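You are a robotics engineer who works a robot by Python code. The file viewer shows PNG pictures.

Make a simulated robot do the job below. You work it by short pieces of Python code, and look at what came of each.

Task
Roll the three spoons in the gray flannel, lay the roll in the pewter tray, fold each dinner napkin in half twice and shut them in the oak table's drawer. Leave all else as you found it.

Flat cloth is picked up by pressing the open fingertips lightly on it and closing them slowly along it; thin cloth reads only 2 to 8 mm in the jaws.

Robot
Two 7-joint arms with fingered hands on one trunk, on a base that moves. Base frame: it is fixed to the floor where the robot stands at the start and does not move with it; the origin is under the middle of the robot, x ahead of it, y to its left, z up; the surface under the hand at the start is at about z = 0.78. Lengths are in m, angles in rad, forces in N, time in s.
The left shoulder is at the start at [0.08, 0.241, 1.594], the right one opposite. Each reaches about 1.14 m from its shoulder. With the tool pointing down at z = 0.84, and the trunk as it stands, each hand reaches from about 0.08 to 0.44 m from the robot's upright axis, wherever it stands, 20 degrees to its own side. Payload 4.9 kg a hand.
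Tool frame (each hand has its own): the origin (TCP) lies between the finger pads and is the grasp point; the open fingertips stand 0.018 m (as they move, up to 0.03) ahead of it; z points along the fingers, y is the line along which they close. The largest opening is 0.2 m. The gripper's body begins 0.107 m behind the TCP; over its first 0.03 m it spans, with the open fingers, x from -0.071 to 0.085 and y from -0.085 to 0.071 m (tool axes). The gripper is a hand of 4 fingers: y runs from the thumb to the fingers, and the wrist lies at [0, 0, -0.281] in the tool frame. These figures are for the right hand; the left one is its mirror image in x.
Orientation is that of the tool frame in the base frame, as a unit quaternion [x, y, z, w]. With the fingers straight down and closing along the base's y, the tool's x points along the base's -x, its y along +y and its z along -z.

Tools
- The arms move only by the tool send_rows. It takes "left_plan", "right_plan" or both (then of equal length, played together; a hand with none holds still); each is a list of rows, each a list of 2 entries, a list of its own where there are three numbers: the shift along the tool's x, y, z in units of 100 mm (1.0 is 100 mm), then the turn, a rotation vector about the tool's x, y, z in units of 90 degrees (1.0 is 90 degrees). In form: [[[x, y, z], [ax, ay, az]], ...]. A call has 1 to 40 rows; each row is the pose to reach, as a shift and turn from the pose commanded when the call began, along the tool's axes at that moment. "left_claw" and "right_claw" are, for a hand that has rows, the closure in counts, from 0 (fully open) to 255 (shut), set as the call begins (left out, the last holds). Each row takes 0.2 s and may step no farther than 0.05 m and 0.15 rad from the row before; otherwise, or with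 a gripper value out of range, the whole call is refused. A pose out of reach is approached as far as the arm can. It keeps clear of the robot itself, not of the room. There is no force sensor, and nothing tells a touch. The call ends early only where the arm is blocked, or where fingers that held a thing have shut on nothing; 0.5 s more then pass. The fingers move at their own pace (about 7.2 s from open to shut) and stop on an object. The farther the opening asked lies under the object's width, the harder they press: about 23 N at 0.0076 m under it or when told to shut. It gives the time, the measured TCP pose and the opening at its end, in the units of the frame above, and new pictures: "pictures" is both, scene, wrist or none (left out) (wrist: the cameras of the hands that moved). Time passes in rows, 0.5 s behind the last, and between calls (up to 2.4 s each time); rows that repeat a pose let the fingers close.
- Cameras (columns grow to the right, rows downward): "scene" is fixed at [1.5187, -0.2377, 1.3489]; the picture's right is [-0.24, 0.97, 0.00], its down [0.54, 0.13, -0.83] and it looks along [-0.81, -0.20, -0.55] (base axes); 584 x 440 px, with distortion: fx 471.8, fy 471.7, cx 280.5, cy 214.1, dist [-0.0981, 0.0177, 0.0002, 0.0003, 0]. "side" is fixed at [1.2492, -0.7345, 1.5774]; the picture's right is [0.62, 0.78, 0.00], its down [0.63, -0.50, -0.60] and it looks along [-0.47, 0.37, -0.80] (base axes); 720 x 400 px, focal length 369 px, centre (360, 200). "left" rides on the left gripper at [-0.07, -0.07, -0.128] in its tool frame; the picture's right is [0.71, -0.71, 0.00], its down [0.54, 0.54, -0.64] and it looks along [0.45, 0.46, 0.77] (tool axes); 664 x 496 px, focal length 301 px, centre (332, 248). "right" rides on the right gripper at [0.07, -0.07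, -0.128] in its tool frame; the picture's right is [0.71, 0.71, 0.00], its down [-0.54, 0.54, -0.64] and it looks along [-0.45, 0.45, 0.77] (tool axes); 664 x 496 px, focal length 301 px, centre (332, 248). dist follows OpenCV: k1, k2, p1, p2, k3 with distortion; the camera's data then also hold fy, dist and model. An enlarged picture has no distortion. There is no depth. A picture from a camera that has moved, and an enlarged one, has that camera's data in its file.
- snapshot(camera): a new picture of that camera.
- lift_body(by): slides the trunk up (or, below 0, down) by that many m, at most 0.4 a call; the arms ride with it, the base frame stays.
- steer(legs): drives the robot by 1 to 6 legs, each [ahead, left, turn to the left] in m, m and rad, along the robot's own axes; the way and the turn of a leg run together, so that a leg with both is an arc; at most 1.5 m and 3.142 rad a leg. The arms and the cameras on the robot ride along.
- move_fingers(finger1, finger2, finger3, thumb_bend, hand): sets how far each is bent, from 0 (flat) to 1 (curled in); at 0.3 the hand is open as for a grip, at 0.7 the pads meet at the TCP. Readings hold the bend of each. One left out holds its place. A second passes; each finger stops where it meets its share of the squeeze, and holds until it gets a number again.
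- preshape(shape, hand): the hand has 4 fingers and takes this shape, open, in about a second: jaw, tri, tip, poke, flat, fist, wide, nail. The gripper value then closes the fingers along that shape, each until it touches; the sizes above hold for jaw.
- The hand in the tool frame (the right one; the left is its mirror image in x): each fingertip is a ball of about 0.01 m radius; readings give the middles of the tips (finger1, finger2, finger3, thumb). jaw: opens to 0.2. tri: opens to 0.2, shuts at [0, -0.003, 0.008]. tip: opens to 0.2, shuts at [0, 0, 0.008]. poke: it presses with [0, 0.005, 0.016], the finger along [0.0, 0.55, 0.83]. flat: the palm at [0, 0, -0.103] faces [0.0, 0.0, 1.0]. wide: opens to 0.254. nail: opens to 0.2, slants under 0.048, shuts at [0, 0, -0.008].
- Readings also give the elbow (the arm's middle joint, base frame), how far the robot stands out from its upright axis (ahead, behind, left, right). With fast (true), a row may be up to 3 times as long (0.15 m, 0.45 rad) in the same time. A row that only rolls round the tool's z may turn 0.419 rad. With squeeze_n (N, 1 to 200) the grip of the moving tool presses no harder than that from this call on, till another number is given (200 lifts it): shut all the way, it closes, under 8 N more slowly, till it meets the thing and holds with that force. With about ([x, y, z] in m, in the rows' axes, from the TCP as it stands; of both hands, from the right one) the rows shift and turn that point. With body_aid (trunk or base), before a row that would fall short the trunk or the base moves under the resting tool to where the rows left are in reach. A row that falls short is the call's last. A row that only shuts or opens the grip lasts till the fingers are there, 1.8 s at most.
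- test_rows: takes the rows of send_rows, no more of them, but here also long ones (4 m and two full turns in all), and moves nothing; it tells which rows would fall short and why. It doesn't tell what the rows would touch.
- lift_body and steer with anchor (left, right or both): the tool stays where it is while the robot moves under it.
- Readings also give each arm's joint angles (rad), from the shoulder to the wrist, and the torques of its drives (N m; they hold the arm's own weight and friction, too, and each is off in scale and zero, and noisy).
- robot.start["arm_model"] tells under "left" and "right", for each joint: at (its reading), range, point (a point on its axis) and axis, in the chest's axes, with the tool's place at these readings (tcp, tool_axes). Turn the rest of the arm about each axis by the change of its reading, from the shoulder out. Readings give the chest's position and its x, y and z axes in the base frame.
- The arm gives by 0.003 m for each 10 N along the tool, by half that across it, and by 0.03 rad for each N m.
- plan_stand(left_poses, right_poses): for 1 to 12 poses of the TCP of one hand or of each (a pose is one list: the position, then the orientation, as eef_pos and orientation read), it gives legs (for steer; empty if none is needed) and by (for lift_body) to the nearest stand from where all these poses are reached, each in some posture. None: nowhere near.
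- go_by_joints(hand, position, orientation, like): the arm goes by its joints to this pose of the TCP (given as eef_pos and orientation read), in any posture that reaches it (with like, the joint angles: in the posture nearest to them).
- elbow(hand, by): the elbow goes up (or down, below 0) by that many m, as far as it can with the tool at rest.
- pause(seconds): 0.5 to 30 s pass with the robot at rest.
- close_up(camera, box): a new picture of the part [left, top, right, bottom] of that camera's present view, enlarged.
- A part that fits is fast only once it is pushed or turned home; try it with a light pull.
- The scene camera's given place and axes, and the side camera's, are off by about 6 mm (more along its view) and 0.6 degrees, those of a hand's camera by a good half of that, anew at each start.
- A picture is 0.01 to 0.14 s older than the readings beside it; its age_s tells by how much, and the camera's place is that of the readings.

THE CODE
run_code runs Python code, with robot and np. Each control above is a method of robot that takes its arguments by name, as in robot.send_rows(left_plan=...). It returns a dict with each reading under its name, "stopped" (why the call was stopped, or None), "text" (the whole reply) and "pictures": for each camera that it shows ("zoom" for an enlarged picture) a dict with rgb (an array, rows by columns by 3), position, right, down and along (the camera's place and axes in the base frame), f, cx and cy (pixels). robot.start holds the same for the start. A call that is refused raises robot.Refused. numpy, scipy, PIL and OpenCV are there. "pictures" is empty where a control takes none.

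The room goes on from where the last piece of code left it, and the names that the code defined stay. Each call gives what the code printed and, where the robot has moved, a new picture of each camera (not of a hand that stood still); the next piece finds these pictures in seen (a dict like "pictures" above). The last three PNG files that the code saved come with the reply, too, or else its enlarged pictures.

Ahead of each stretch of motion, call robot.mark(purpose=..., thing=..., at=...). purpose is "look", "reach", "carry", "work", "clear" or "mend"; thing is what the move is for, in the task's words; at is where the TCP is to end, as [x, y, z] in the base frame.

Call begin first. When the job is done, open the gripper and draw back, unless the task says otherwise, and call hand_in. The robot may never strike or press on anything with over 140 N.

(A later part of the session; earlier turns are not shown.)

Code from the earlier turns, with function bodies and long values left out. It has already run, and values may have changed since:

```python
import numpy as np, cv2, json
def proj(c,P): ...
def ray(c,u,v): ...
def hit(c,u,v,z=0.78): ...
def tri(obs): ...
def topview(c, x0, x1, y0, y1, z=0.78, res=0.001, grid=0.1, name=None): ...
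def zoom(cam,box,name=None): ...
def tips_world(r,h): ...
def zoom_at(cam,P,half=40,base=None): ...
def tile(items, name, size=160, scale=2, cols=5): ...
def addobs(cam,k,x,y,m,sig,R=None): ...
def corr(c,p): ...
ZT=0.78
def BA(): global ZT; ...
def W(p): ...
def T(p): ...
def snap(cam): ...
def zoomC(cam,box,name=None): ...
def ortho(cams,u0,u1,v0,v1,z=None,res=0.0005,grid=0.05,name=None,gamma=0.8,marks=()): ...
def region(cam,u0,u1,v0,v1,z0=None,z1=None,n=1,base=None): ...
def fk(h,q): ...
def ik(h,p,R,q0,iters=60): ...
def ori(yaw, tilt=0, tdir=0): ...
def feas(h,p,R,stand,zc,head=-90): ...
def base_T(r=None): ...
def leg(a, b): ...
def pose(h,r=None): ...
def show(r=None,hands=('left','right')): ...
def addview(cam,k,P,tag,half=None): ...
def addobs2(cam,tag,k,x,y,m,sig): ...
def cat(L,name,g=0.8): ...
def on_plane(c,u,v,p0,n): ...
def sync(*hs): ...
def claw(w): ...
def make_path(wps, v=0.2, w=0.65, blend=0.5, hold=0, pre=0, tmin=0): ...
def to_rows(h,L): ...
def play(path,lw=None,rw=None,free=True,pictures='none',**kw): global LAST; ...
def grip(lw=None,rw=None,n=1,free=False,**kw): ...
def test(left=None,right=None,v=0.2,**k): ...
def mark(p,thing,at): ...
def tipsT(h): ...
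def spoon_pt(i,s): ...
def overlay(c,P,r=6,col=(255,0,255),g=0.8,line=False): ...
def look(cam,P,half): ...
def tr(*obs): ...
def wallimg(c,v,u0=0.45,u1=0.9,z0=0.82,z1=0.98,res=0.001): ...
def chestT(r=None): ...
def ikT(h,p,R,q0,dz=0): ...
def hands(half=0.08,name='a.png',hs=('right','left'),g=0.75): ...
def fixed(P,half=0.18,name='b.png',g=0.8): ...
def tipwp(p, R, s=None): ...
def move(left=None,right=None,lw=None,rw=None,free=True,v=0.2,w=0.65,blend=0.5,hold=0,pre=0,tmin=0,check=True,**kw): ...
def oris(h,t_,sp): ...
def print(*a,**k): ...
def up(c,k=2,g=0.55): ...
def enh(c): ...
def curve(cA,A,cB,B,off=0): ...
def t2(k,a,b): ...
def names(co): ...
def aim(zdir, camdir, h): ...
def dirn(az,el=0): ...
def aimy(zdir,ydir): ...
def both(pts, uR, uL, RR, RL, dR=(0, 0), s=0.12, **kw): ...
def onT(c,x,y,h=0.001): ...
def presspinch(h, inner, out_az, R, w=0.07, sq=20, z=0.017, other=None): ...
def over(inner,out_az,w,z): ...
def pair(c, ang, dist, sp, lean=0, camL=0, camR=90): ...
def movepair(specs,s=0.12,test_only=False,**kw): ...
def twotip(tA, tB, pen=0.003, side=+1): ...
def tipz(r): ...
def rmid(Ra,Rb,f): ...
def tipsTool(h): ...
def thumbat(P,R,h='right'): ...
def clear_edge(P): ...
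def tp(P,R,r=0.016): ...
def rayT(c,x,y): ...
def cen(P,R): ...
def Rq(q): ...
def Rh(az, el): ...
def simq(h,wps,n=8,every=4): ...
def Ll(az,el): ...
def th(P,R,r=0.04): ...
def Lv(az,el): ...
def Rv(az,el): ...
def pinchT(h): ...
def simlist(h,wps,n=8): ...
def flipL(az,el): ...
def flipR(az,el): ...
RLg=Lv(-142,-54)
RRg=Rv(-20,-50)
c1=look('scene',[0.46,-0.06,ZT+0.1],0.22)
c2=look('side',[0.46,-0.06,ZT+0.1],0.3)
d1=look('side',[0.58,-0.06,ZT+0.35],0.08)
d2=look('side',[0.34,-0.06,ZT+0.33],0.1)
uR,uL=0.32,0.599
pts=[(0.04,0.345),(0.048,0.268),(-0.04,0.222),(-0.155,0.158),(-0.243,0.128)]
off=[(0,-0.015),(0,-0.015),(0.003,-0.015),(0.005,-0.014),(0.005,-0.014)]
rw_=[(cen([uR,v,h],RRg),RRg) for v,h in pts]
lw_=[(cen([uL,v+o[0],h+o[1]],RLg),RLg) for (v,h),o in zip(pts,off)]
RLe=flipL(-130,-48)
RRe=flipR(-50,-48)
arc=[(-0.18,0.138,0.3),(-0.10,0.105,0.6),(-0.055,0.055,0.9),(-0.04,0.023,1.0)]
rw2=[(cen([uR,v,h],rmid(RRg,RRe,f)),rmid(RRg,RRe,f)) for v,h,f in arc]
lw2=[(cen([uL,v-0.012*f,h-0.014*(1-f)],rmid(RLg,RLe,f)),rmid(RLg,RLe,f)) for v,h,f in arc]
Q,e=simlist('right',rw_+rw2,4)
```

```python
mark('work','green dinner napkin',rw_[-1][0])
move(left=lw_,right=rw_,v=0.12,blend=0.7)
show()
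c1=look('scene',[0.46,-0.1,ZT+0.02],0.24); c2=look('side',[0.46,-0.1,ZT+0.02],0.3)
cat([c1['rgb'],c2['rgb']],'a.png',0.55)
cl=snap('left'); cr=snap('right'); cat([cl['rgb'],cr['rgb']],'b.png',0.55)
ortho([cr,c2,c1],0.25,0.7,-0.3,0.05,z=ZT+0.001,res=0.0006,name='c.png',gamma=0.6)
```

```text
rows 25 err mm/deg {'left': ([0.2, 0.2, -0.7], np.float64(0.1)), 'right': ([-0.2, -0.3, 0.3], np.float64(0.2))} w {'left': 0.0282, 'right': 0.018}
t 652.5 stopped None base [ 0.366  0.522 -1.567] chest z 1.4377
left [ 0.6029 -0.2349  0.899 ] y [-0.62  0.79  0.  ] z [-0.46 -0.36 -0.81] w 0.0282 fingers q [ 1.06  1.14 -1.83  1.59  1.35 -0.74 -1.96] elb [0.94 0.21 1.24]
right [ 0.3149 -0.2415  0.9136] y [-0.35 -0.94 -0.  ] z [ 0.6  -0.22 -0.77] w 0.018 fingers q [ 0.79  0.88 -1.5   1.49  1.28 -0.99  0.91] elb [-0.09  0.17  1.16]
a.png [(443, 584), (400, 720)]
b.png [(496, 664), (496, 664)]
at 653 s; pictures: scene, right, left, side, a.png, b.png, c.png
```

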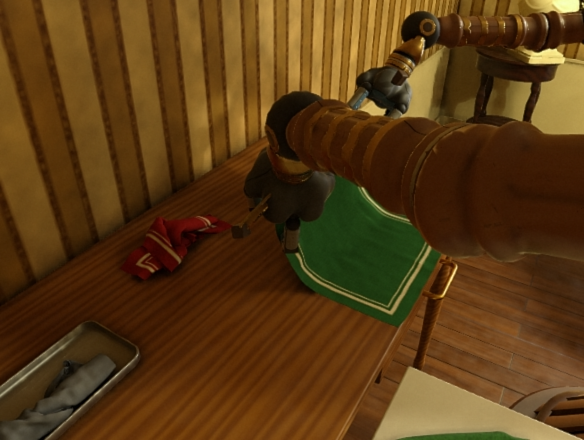

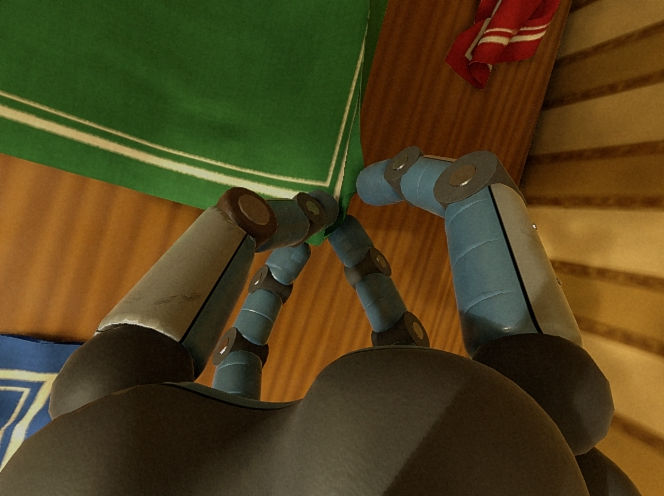

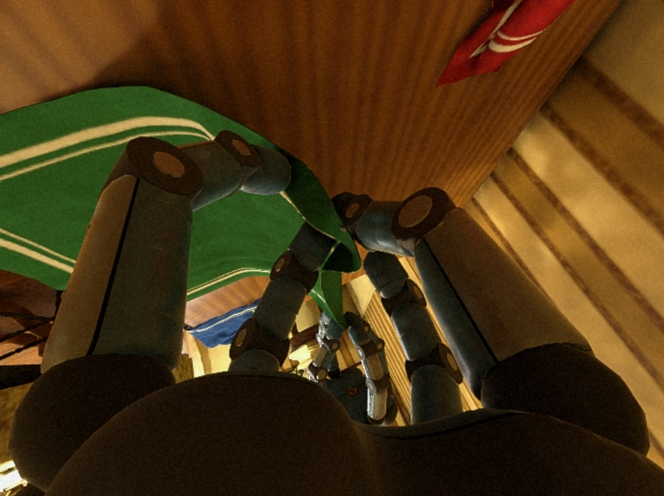

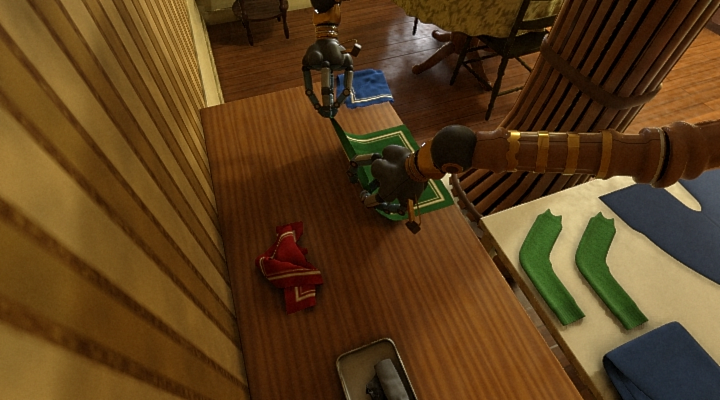

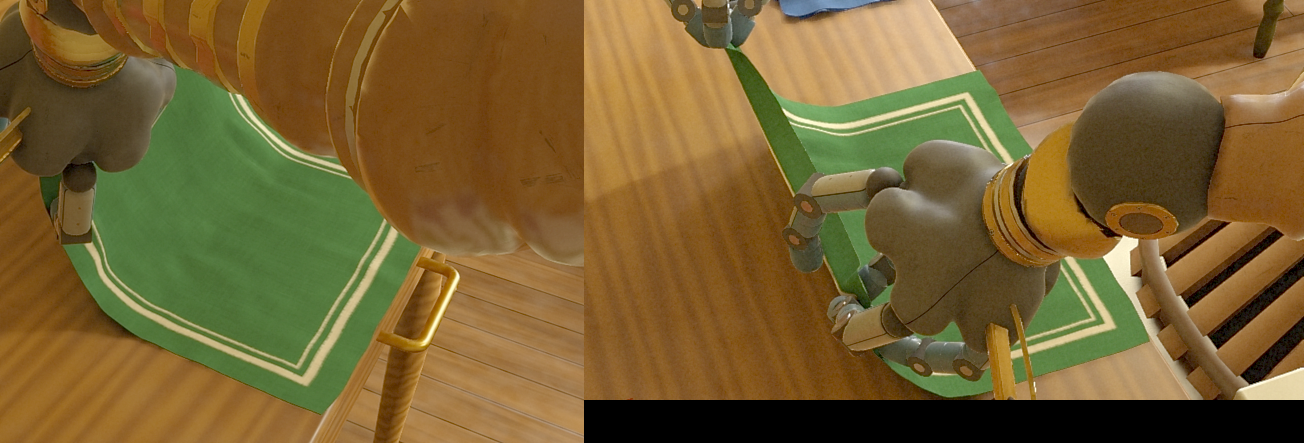

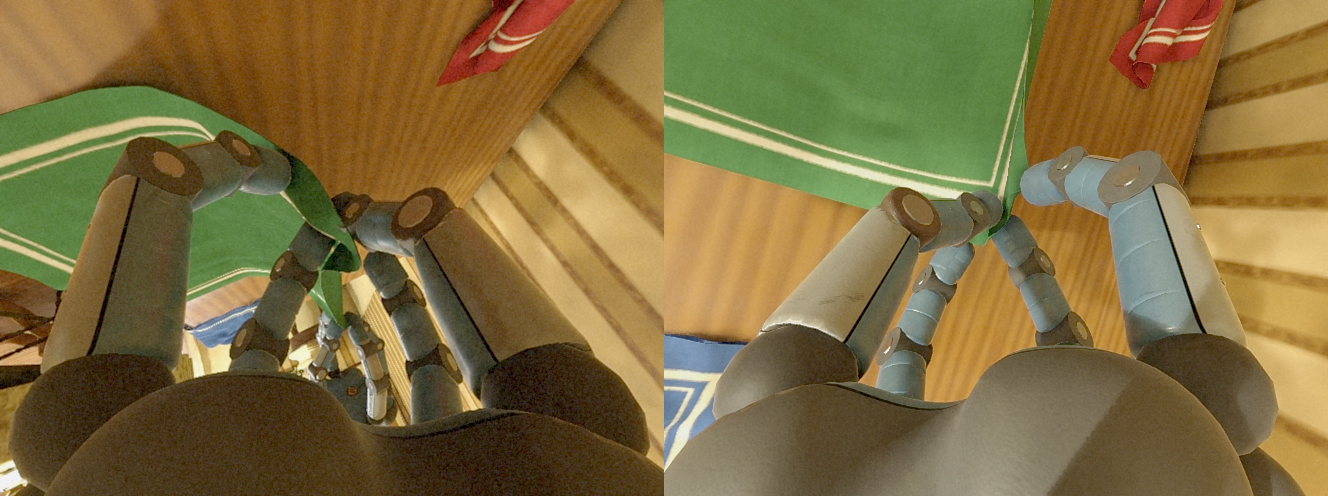

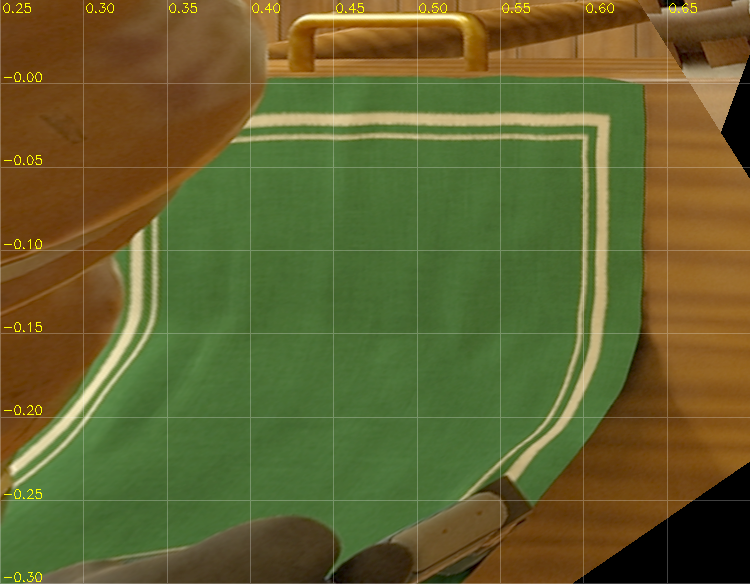

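```python
onT(c2,978-584,70,0.001); onT(c2,1148-584,341,0.001); onT(c1,321,414,0.001)
mark('work','green dinner napkin',[0.32,-0.045,ZT+0.023])
move(left=[(cen([uL+0.001,-0.262,0.112],RLg),RLg)],right=[(cen([uR+0.001,-0.267,0.126],RRg),RRg)],v=0.08,free=False)
c2b=look('side',[0.46,-0.1,ZT+0.02],0.3); c1b=look('scene',[0.46,-0.1,ZT+0.02],0.24)
arc=[(-0.205,0.134,0.25),(-0.125,0.108,0.55),(-0.075,0.07,0.85)]
rw2=[(cen([uR+0.003,v,h],rmid(RRg,RRe,f)),rmid(RRg,RRe,f)) for v,h,f in arc]
lw2=[(cen([uL+0.003,v-0.013*f,h-0.014*(1-f)],rmid(RLg,RLe,f)),rmid(RLg,RLe,f)) for v,h,f in arc]
move(left=lw2,right=rw2,v=0.1,blend=0.7)
show()
c1=look('scene',[0.46,-0.1,ZT+0.02],0.24); c2=look('side',[0.46,-0.1,ZT+0.02],0.3)
cat([c1['rgb'],c2['rgb']],'a.png',0.55)
cl=snap('left'); cr=snap('right'); cat([cl['rgb'],cr['rgb']],'b.png',0.55)
cat([c1b['rgb'],c2b['rgb']],'c.png',0.55)
```

```text
[0.3049 0.0027]
[ 0.6358 -0.0007]
[ 0.6355 -0.0007]
rows 5 err mm/deg {'left': ([0.2, 0.3, 0.8], np.float64(0.1)), 'right': ([0.1, -0.3, 0.3], np.float64(0.4))} w {'left': 0.0282, 'right': 0.018}
rows 15 err mm/deg {'left': ([0.2, 0.8, 0.7], np.float64(0.4)), 'right': ([1.2, -1.1, -0.6], np.float64(0.3))} w {'left': 0.0282, 'right': 0.0183}
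t 658.5 stopped None base [ 0.366  0.522 -1.567] chest z 1.4382
left [ 0.6056 -0.0813  0.8539] y [ 0.31  0.71 -0.63] z [-0.42 -0.49 -0.76] w 0.0282 fingers q [ 1.32  1.2  -2.24  1.97  0.64 -0.49 -2.51] elb [1.   0.31 1.25]
right [ 0.3206 -0.0724  0.8547] y [ 0.36 -0.69  0.63] z [ 0.44 -0.47 -0.77] w 0.0183 fingers q [ 1.15  0.86 -2.09  2.01  0.44 -0.85  0.66] elb [-0.15  0.28  1.13]
a.png [(443, 584), (400, 720)]
b.png [(496, 664), (496, 664)]
c.png [(443, 584), (400, 720)]
at 659 s; pictures: scene, right, left, side, a.png, b.png, c.png
```

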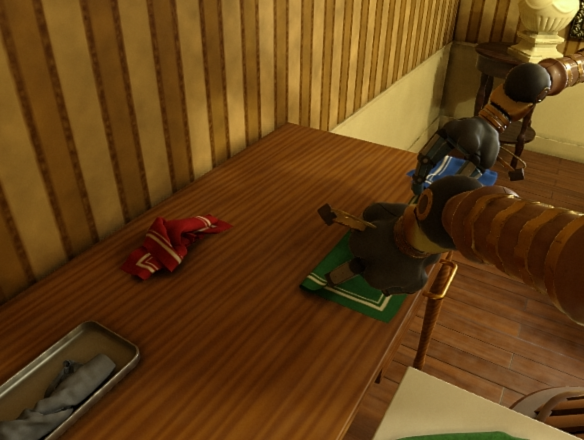

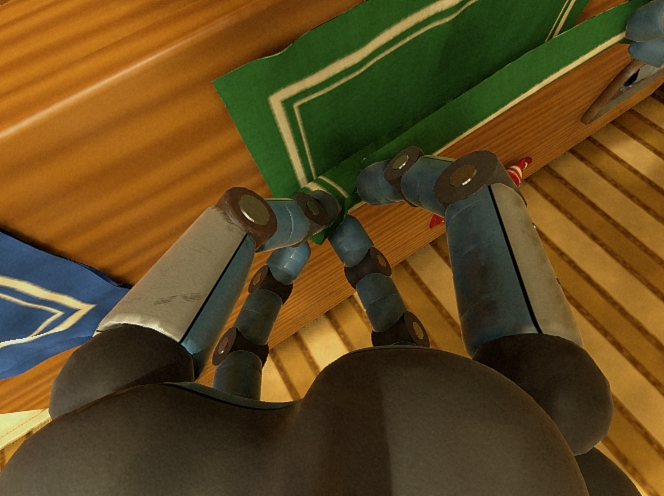

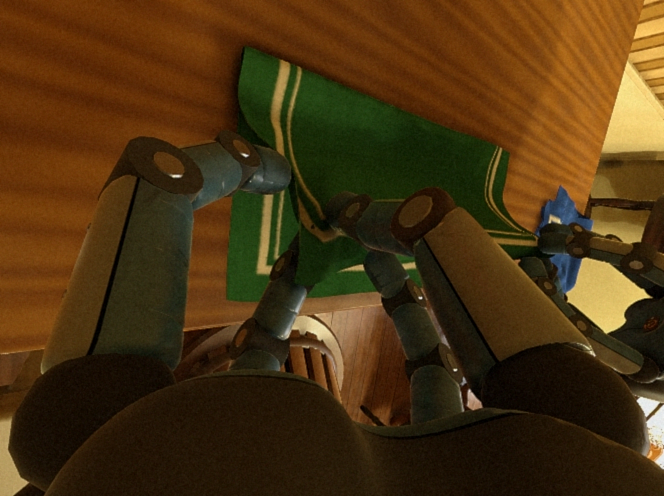

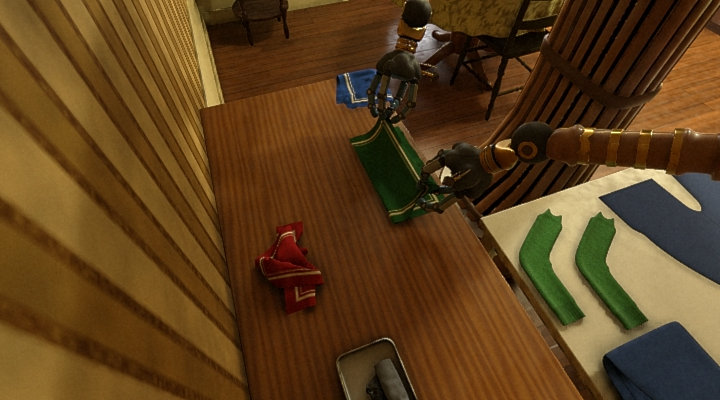

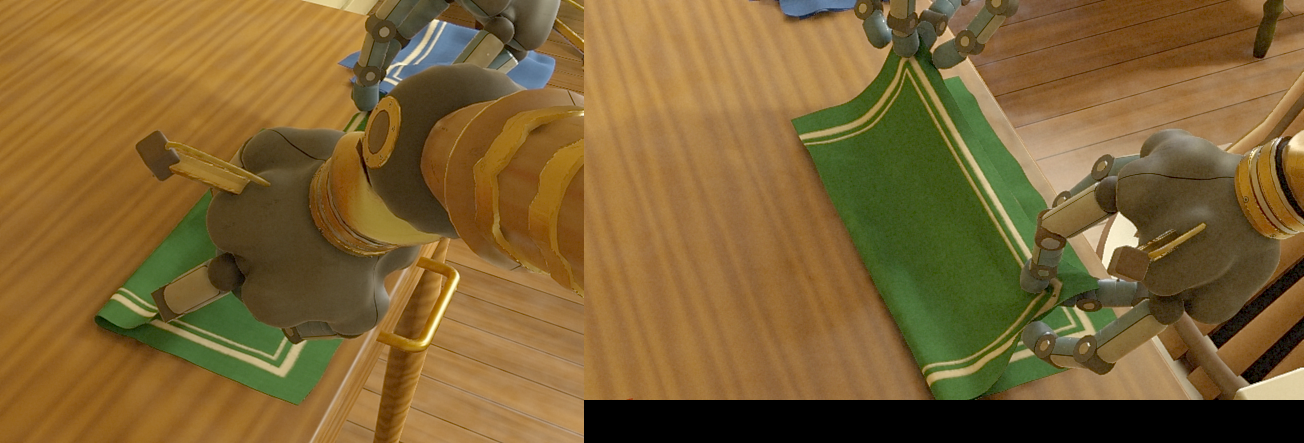

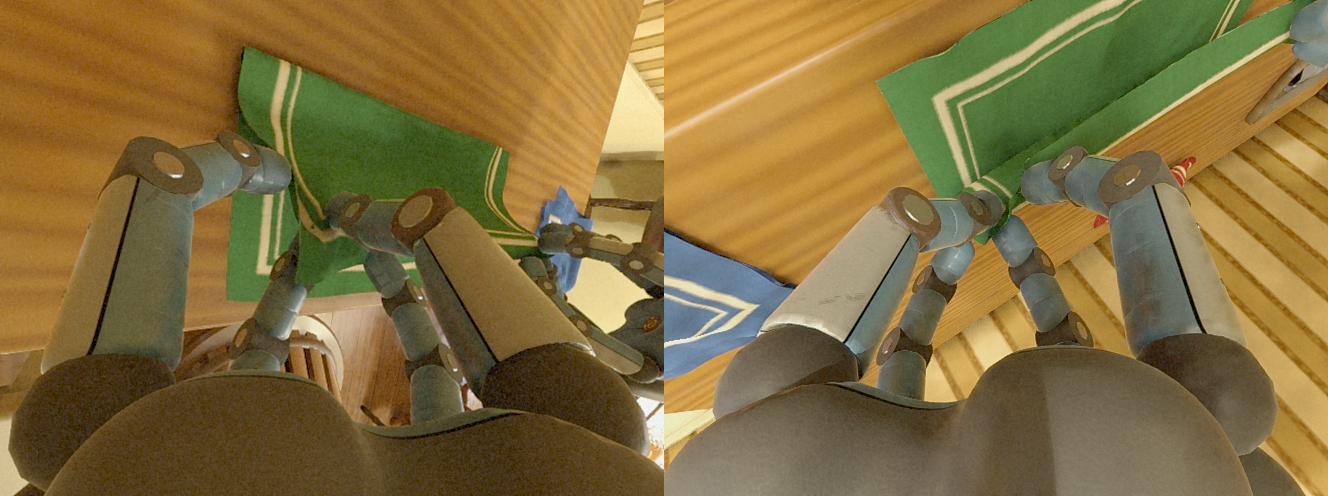

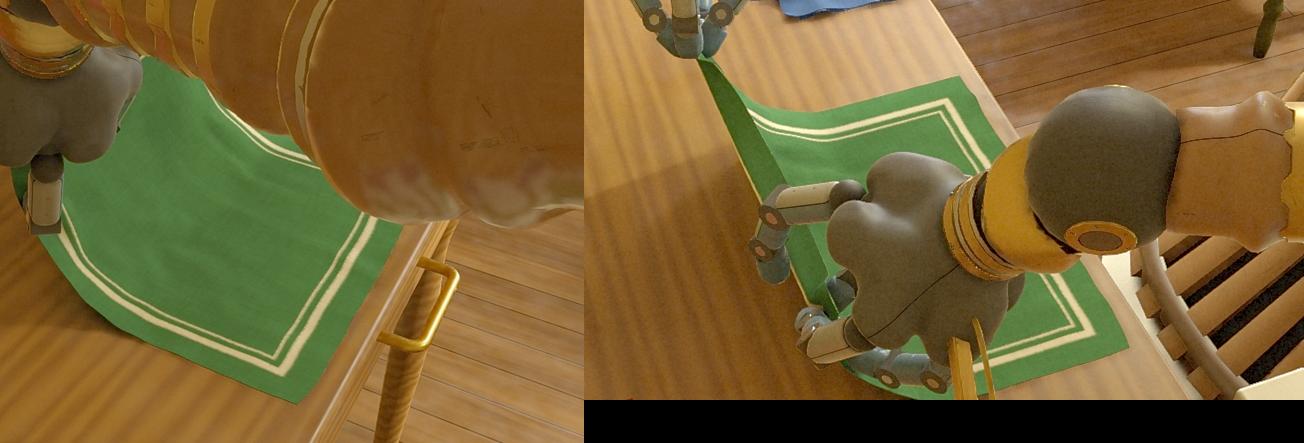

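```python
LR_=onT(cr,877-664,81,0.001); onT(cr,933-664,97,0.001); LL_=onT(cl,227,300,0.001); onT(cl,257,275,0.001); onT(c1,298,404,0.001)
e1=look('side',pinchT('left')+[0,0,ZT],0.06); e2=look('left',pinchT('left')+[0,0,ZT],0.05)
cat([e1['rgb'],e2['rgb']],'a.png',0.5)
e3=look('side',pinchT('right')+[0,0,ZT],0.06); e4=look('right',pinchT('right')+[0,0,ZT],0.04)
cat([e3['rgb'],e4['rgb']],'b.png',0.5)
print(pinchT('left'),pinchT('right'))
```

```text
[ 0.3079 -0.0188]
[ 0.331  -0.0411]
[ 0.6354 -0.0184]
[ 0.6152 -0.0363]
[ 0.6351 -0.0177]
a.png [(400, 720), (496, 664)]
b.png [(400, 720), (496, 664)]
[ 0.60243399 -0.08536214  0.06912471] [ 0.32399377 -0.07631129  0.06984459]
at 659 s; pictures: a.png, b.png
```

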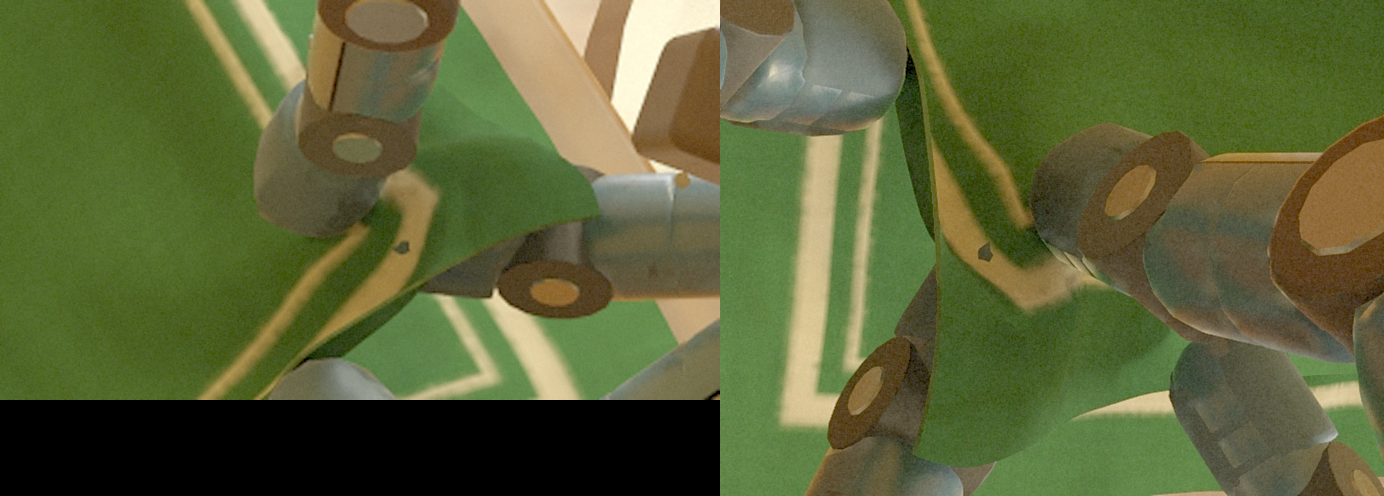

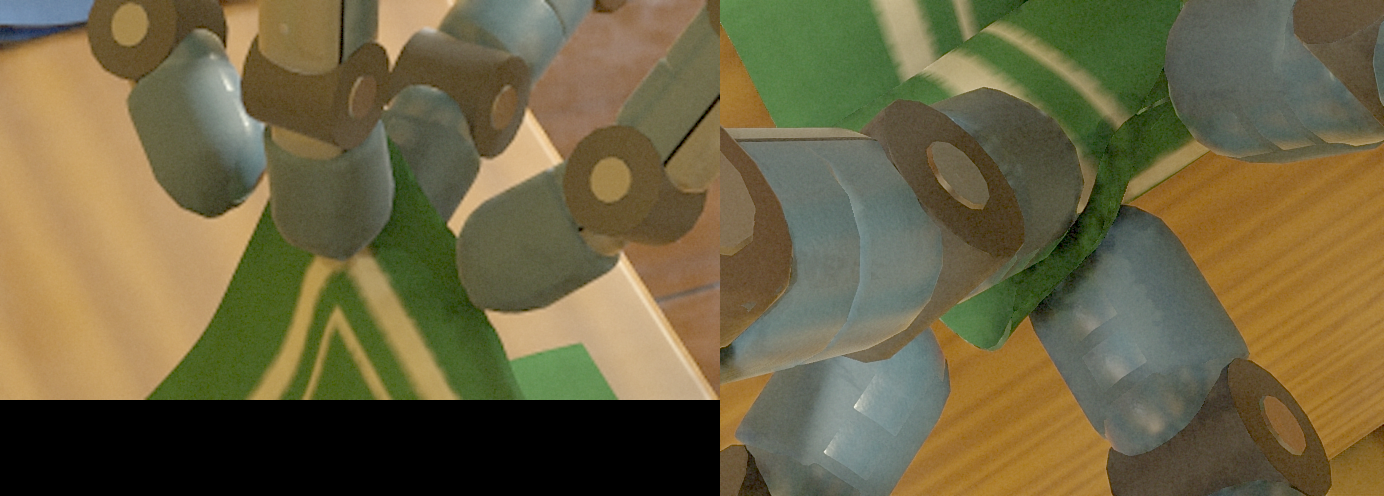

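```python
tr((cl,246,47),(c2,935-584,398),(c1,95,320)); onT(c2,792-584,120,0.01)
rw3=[(cen([0.324,-0.05,0.04],RRe),RRe,0.07),(cen([0.324,-0.040,0.0225],RRe),RRe,0.04)]
lw3=[(cen([0.602,-0.064,0.04],RLe),RLe,0.07),(cen([0.602,-0.055,0.0225],RLe),RLe,0.04)]
move(left=lw3,right=rw3,free=False,blend=0.5)
print(np.round(tipsT('left')-[0,0,ZT],4)); print(np.round(tipsT('right')-[0,0,ZT],4))
c1=look('scene',[0.46,-0.1,ZT+0.02],0.24); c2=look('side',[0.46,-0.1,ZT+0.02],0.3)
cat([c1['rgb'],c2['rgb']],'a.png',0.55)
cl=snap('left'); cr=snap('right'); cat([cl['rgb'],cr['rgb']],'b.png',0.55)
ortho([cl,c2],0.25,0.7,-0.25,0.05,z=ZT+0.005,res=0.0006,name='c.png',gamma=0.6)
```

```text
[ 0.6358 -0.1811  0.0053] err 5.5
[ 0.316  -0.1848]
rows 8 err mm/deg {'left': ([0.5, 0.3, -0.1], np.float64(0.2)), 'right': ([-0.3, 0.3, 0.2], np.float64(0.1))} w {'left': 0.0282, 'right': 0.0183}
[[ 0.6341 -0.0819  0.0217]
 [ 0.6071 -0.0491  0.0167]
 [ 0.5707 -0.0276  0.0224]
 [ 0.5981 -0.0605  0.0291]]
[[ 0.3477 -0.0194  0.0229]
 [ 0.3281 -0.0454  0.0296]
 [ 0.2982 -0.0607  0.022 ]
 [ 0.3189 -0.0344  0.0167]]
a.png [(443, 584), (400, 720)]
b.png [(496, 664), (496, 664)]
at 661 s; pictures: scene, right, left, side, a.png, b.png, c.png
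```

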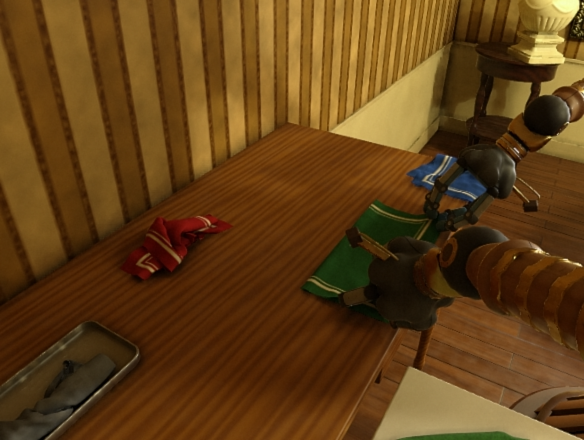

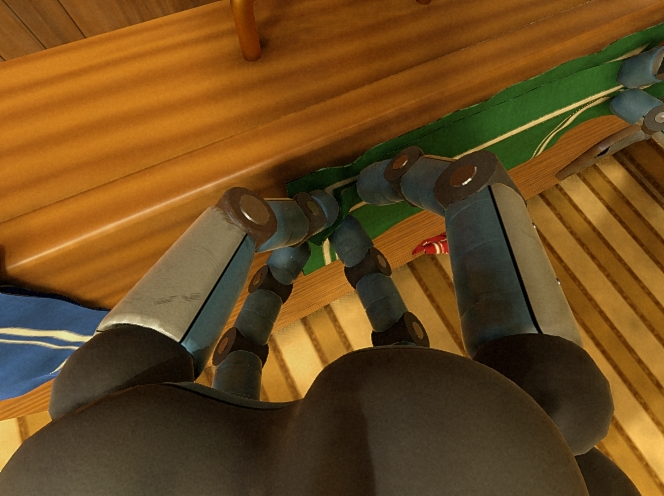

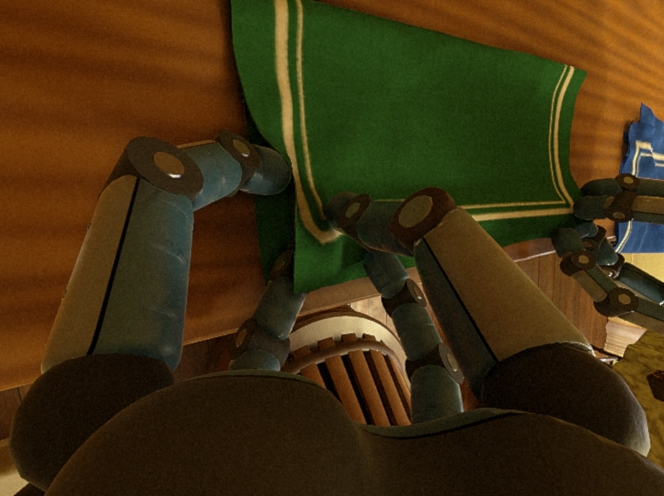

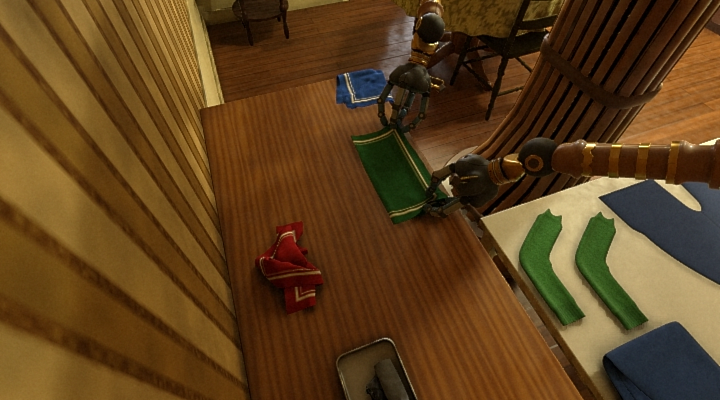

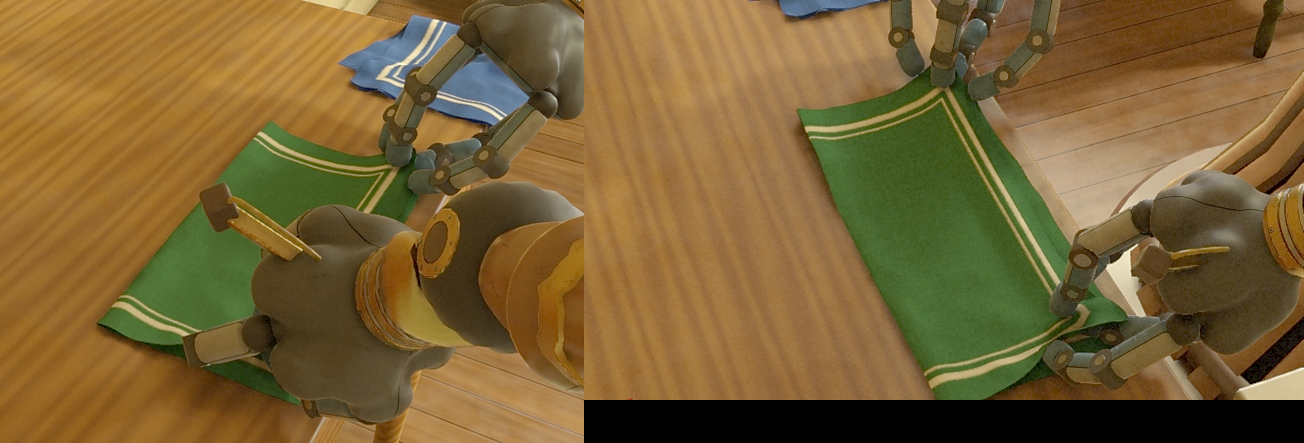

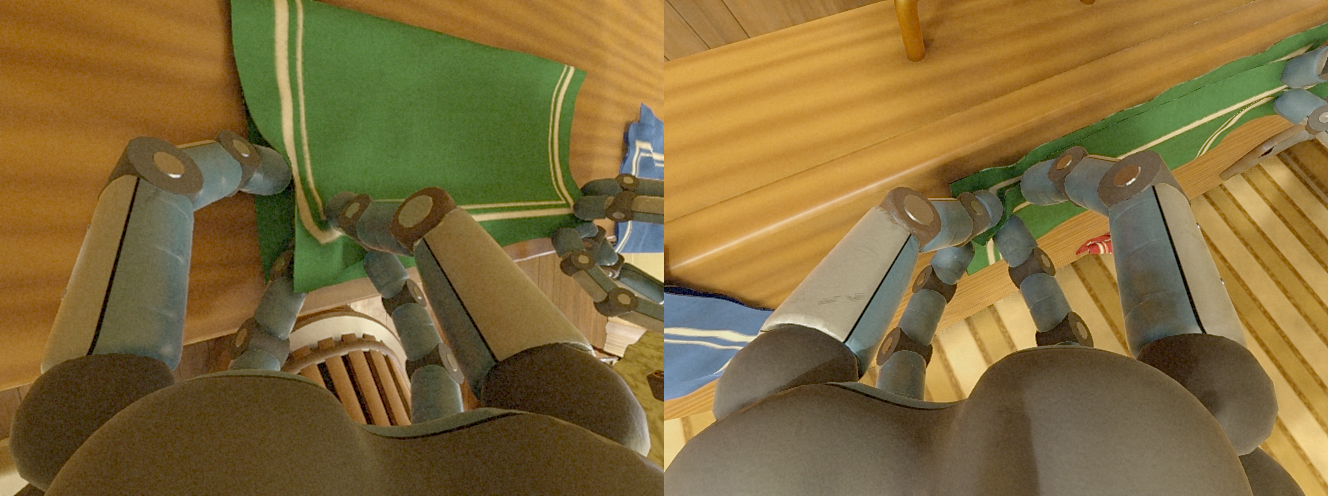

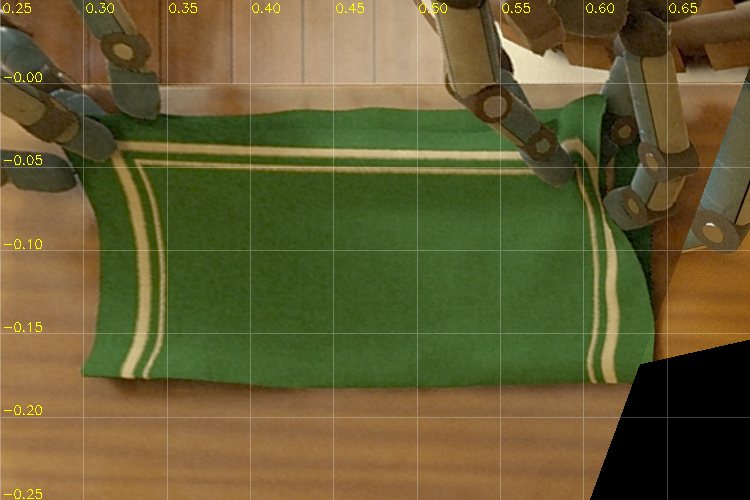

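```python
pL,RL_=pose('left'); pR,RR_=pose('right')
mark('clear','green dinner napkin',pL+np.array([0.05,0.06,0.04]))
LAST=robot.move_fingers(hand='left',thumb_bend=0.62,finger2=0.70); sync()
LAST=robot.move_fingers(hand='right',finger2=0.62,thumb_bend=0.70); sync()
dl=-dirn(-130,0); dr=-dirn(-50,0); up_=np.array([0,0,1.])
move(left=[(pL+dl*0.035,RL_,0.04),(pL+dl*0.07+up_*0.015,RL_,0.07),(pL+dl*0.09+up_*0.05,RL_,0.1)],right=[(pR+dr*0.03,RR_,0.04),(pR+dr*0.05+up_*0.02,RR_,0.07),(pR+dr*0.06+up_*0.06,RR_,0.1)],free=False)
show()
c1=look('scene',[0.46,-0.1,ZT+0.02],0.24); c2=look('side',[0.46,-0.1,ZT+0.02],0.3)
cat([c1['rgb'],c2['rgb']],'a.png',0.55)
cl=snap('left'); cr=snap('right'); cat([cl['rgb'],cr['rgb']],'b.png',0.55)
ortho([cl,c2],0.25,0.7,-0.25,0.05,z=ZT+0.003,res=0.0006,name='c.png',gamma=0.6)
```

```text
rows 12 err mm/deg {'left': ([-0.5, -0.2, 0.4], np.float64(0.0)), 'right': ([0.4, 0.9, -0.3], np.float64(0.0))} w {'left': 0.0366, 'right': 0.0186}
t 665.9 stopped None base [ 0.366  0.522 -1.567] chest z 1.4379
left [0.6633 0.0181 0.8579] y [ 0.48  0.57 -0.67] z [-0.43 -0.51 -0.74] w 0.0366 fingers q [ 1.52  1.33 -2.43  2.11  0.4  -0.34 -2.58] elb [1.03 0.4  1.3 ]
right [0.2821 0.0112 0.8675] y [ 0.48 -0.57  0.67] z [ 0.43 -0.51 -0.74] w 0.0186 fingers q [ 1.36  0.94 -2.34  2.21  0.21 -0.84  0.64] elb [-0.2   0.34  1.15]
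a.png [(443, 584), (400, 720)]
b.png [(496, 664), (496, 664)]
at 666 s; pictures: scene, right, left, side, a.png, b.png, c.png
```

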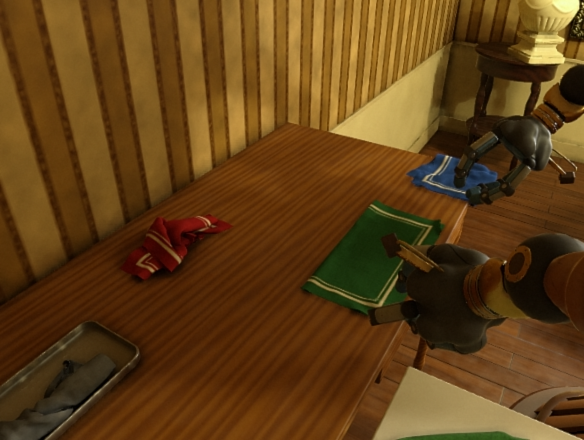

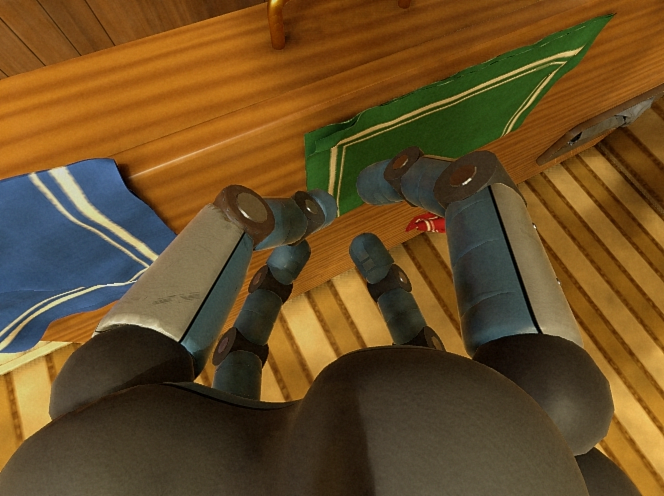

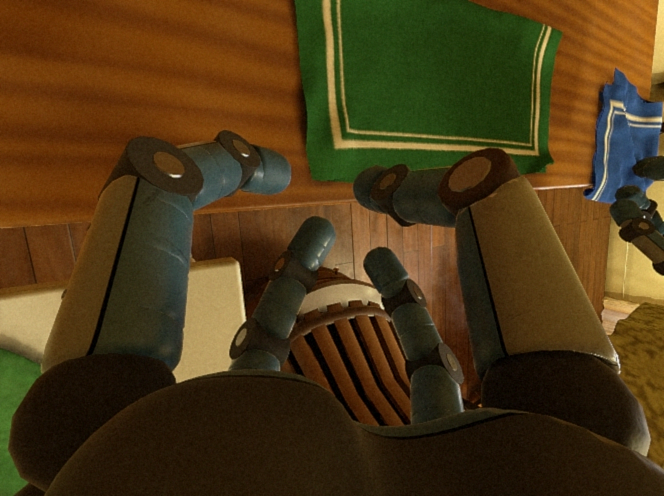

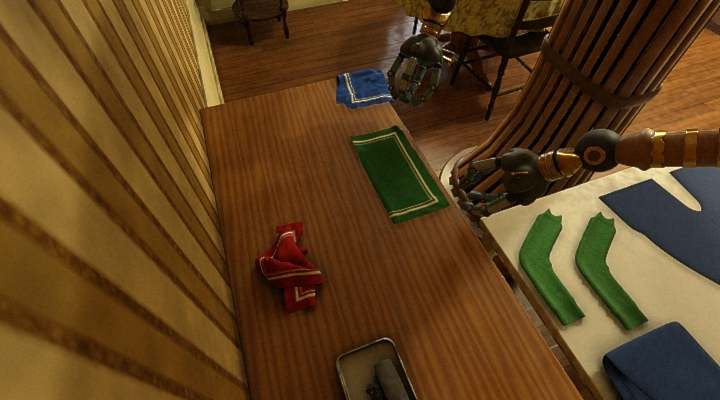

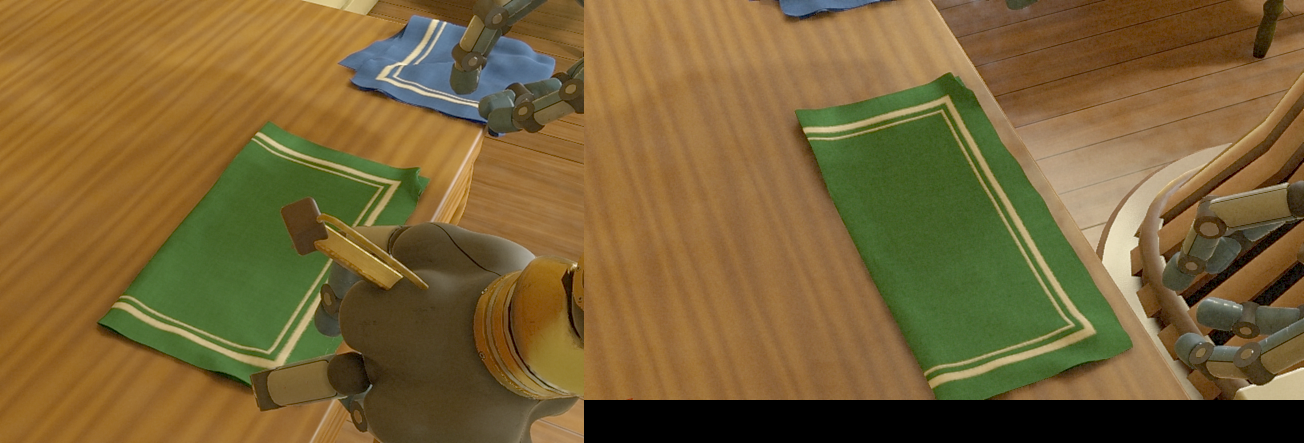

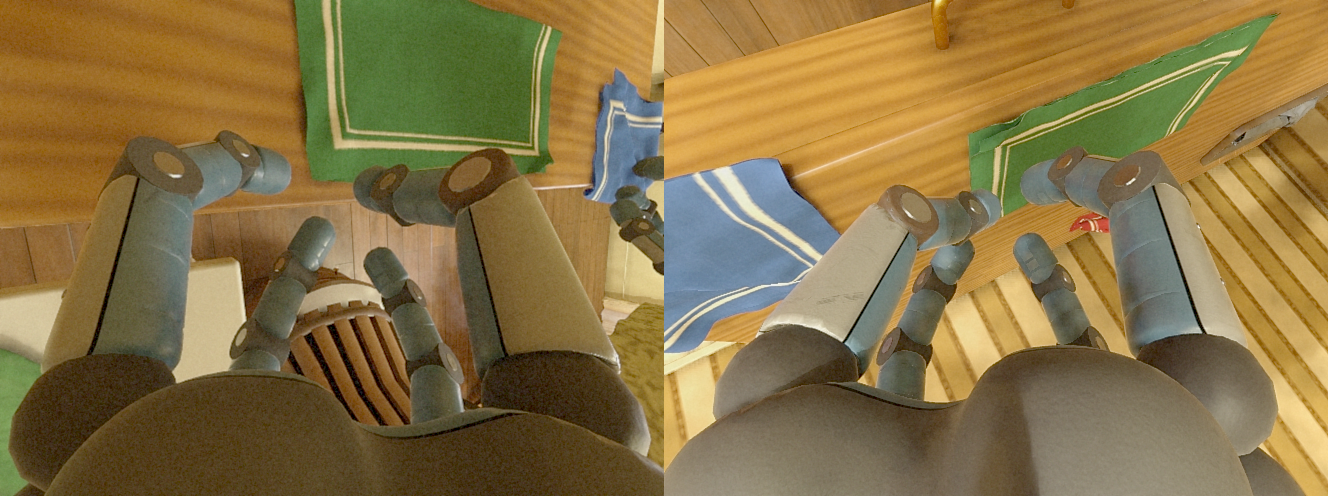

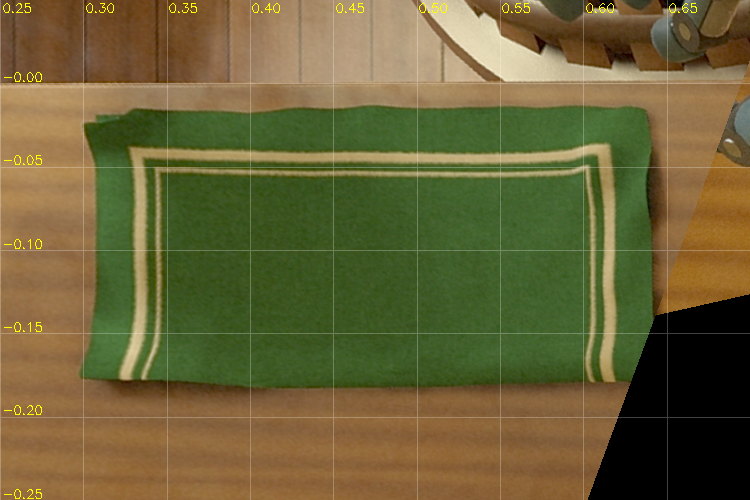

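```python
pp=pair([0.473,-0.1,ZT+0.1],90,0.14,(16,16),0,camL=-90,camR=90)
print(type(pp)); 
for k in (pp.items() if isinstance(pp,dict) else enumerate(pp)): print(k[0],np.round(k[1][0],3),np.round(k[1][1],2).tolist())
for P in [(795,110),(951,72),(1131,346)]: onT(c2,P[0]-584,P[1],0.004)
onT(c1,98,323,0.005); onT(c1,269,122,0.008); onT(cl,313,180,0.003)
def mid_pinch(inner,out_az,w=0.066,z=0.0178):
    o=dirn(out_az,0); r0=(w/2+0.01)/np.sqrt(2); b=np.array([inner[0],inner[1],ZT+z])
    return b+o*r0, b+o*0.0095
pa,pb=mid_pinch((0.473,-0.036),90)
RLm=ori(135)
pL,RL_=pose('left')
wps=[(np.array([0.56,0.0,ZT+0.09]),rmid(RL_,RLm,0.6)),(pa+[0,0,0.03],RLm)]
Q,e=simlist('left',wps); print(np.round(Q[3::4],2),e)
```

```text
<class 'list'>
0 [ 0.473 -0.028  0.887] [[-0.71, -0.71, -0.0], [-0.68, 0.68, -0.28], [0.19, -0.19, -0.96]]
1 [ 0.473 -0.172  0.887] [[-0.71, 0.71, 0.0], [0.68, 0.68, 0.28], [0.19, 0.19, -0.96]]
[ 0.299  -0.1761]
[ 0.3017 -0.0236]
[ 0.6372 -0.0171]
[ 0.6413 -0.1768]
[ 0.3024 -0.179 ]
[ 0.6368 -0.0161]
[[ 1.5   1.08 -2.27  2.22  0.45 -0.94 -2.29]
 [ 1.33  0.83 -2.05  2.18  0.51 -1.44 -1.94]
 [ 1.16  0.66 -1.88  2.05  0.52 -1.66 -1.72]
 [ 0.94  0.53 -1.65  1.88  0.54 -1.8  -1.51]] 8.599336217691379e-05
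at 666 s; pictures: none, as the robot has not moved
```

```python
pa,pb=mid_pinch((0.472,-0.036),90)
RRm=ori(45)
pR,RR_=pose('right')
lw_=[(np.array([0.56,0.0,ZT+0.09]),rmid(RL_,RLm,0.6)),(pa+[0,0,0.025],RLm)]
rw_=[(np.array([0.29,-0.12,ZT+0.11]),rmid(RR_,RRm,0.55)),(np.array([0.36,-0.225,ZT+0.09]),RRm)]
r=test(left=lw_,right=rw_)
if 'every row' in r['text']:
    mark('reach','green dinner napkin',pa)
    move(left=lw_,right=rw_,lw=0.066,rw=0.066,squeeze_n=20)
    show(); print(np.round(tipsT('left')-[0,0,ZT],4))
    cl=snap('left'); c2=look('side',[0.46,-0.1,ZT+0.02],0.3)
    ortho([cl],0.28,0.68,-0.22,0.06,z=ZT+0.003,res=0.0005,name='c.png',gamma=0.6,marks=[tuple(t[:2]) for t in tipsT('left')])
```

```text
TEST 17 every row is in reach
left fingertips at the last pose, as now bent (base frame): [[0.836, -0.115, 0.813], [0.794, -0.125, 0.813], [0.761, -0.153, 0.813], [0.812, -0.161, 0.813]]
right fingertips at the last pose, as now bent (base frame): [[0.609, -0.278, 0.861], [0.649, -0.293, 0.862], [0.637, -0.336, 0.862], [0.614, -0.311, 0.862]]
rows 17 err mm/deg {'left': ([-0.7, -0.4, -0.8], np.float64(0.3)), 'right': ([-0.4, -0.1, -0.2], np.float64(0.2))} w {'left': 0.0651, 'right': 0.0648}
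t 669.9 stopped None base [ 0.366  0.522 -1.567] chest z 1.4392
left [ 0.4713 -0.0059  0.8212] y [-0.71  0.71 -0.  ] z [ 0.  0. -1.] w 0.0651 jaw q [ 0.96  0.52 -1.68  1.88  0.53 -1.79 -1.5 ] elb [0.77 0.28 1.05]
right [ 0.3596 -0.2251  0.869 ] y [ 0.71  0.7  -0.  ] z [-0.  0. -1.] w 0.0648 jaw q [ 0.17  1.48 -2.16  1.2   1.71 -0.99 -1.34] elb [ 0.09 -0.    1.38]
[[ 0.5007  0.0236  0.0334]
 [ 0.441   0.024   0.034 ]
 [ 0.4416 -0.0354  0.0341]
 [ 0.5001 -0.0353  0.0341]]
at 670 s; pictures: scene, right, left, side, c.png
```

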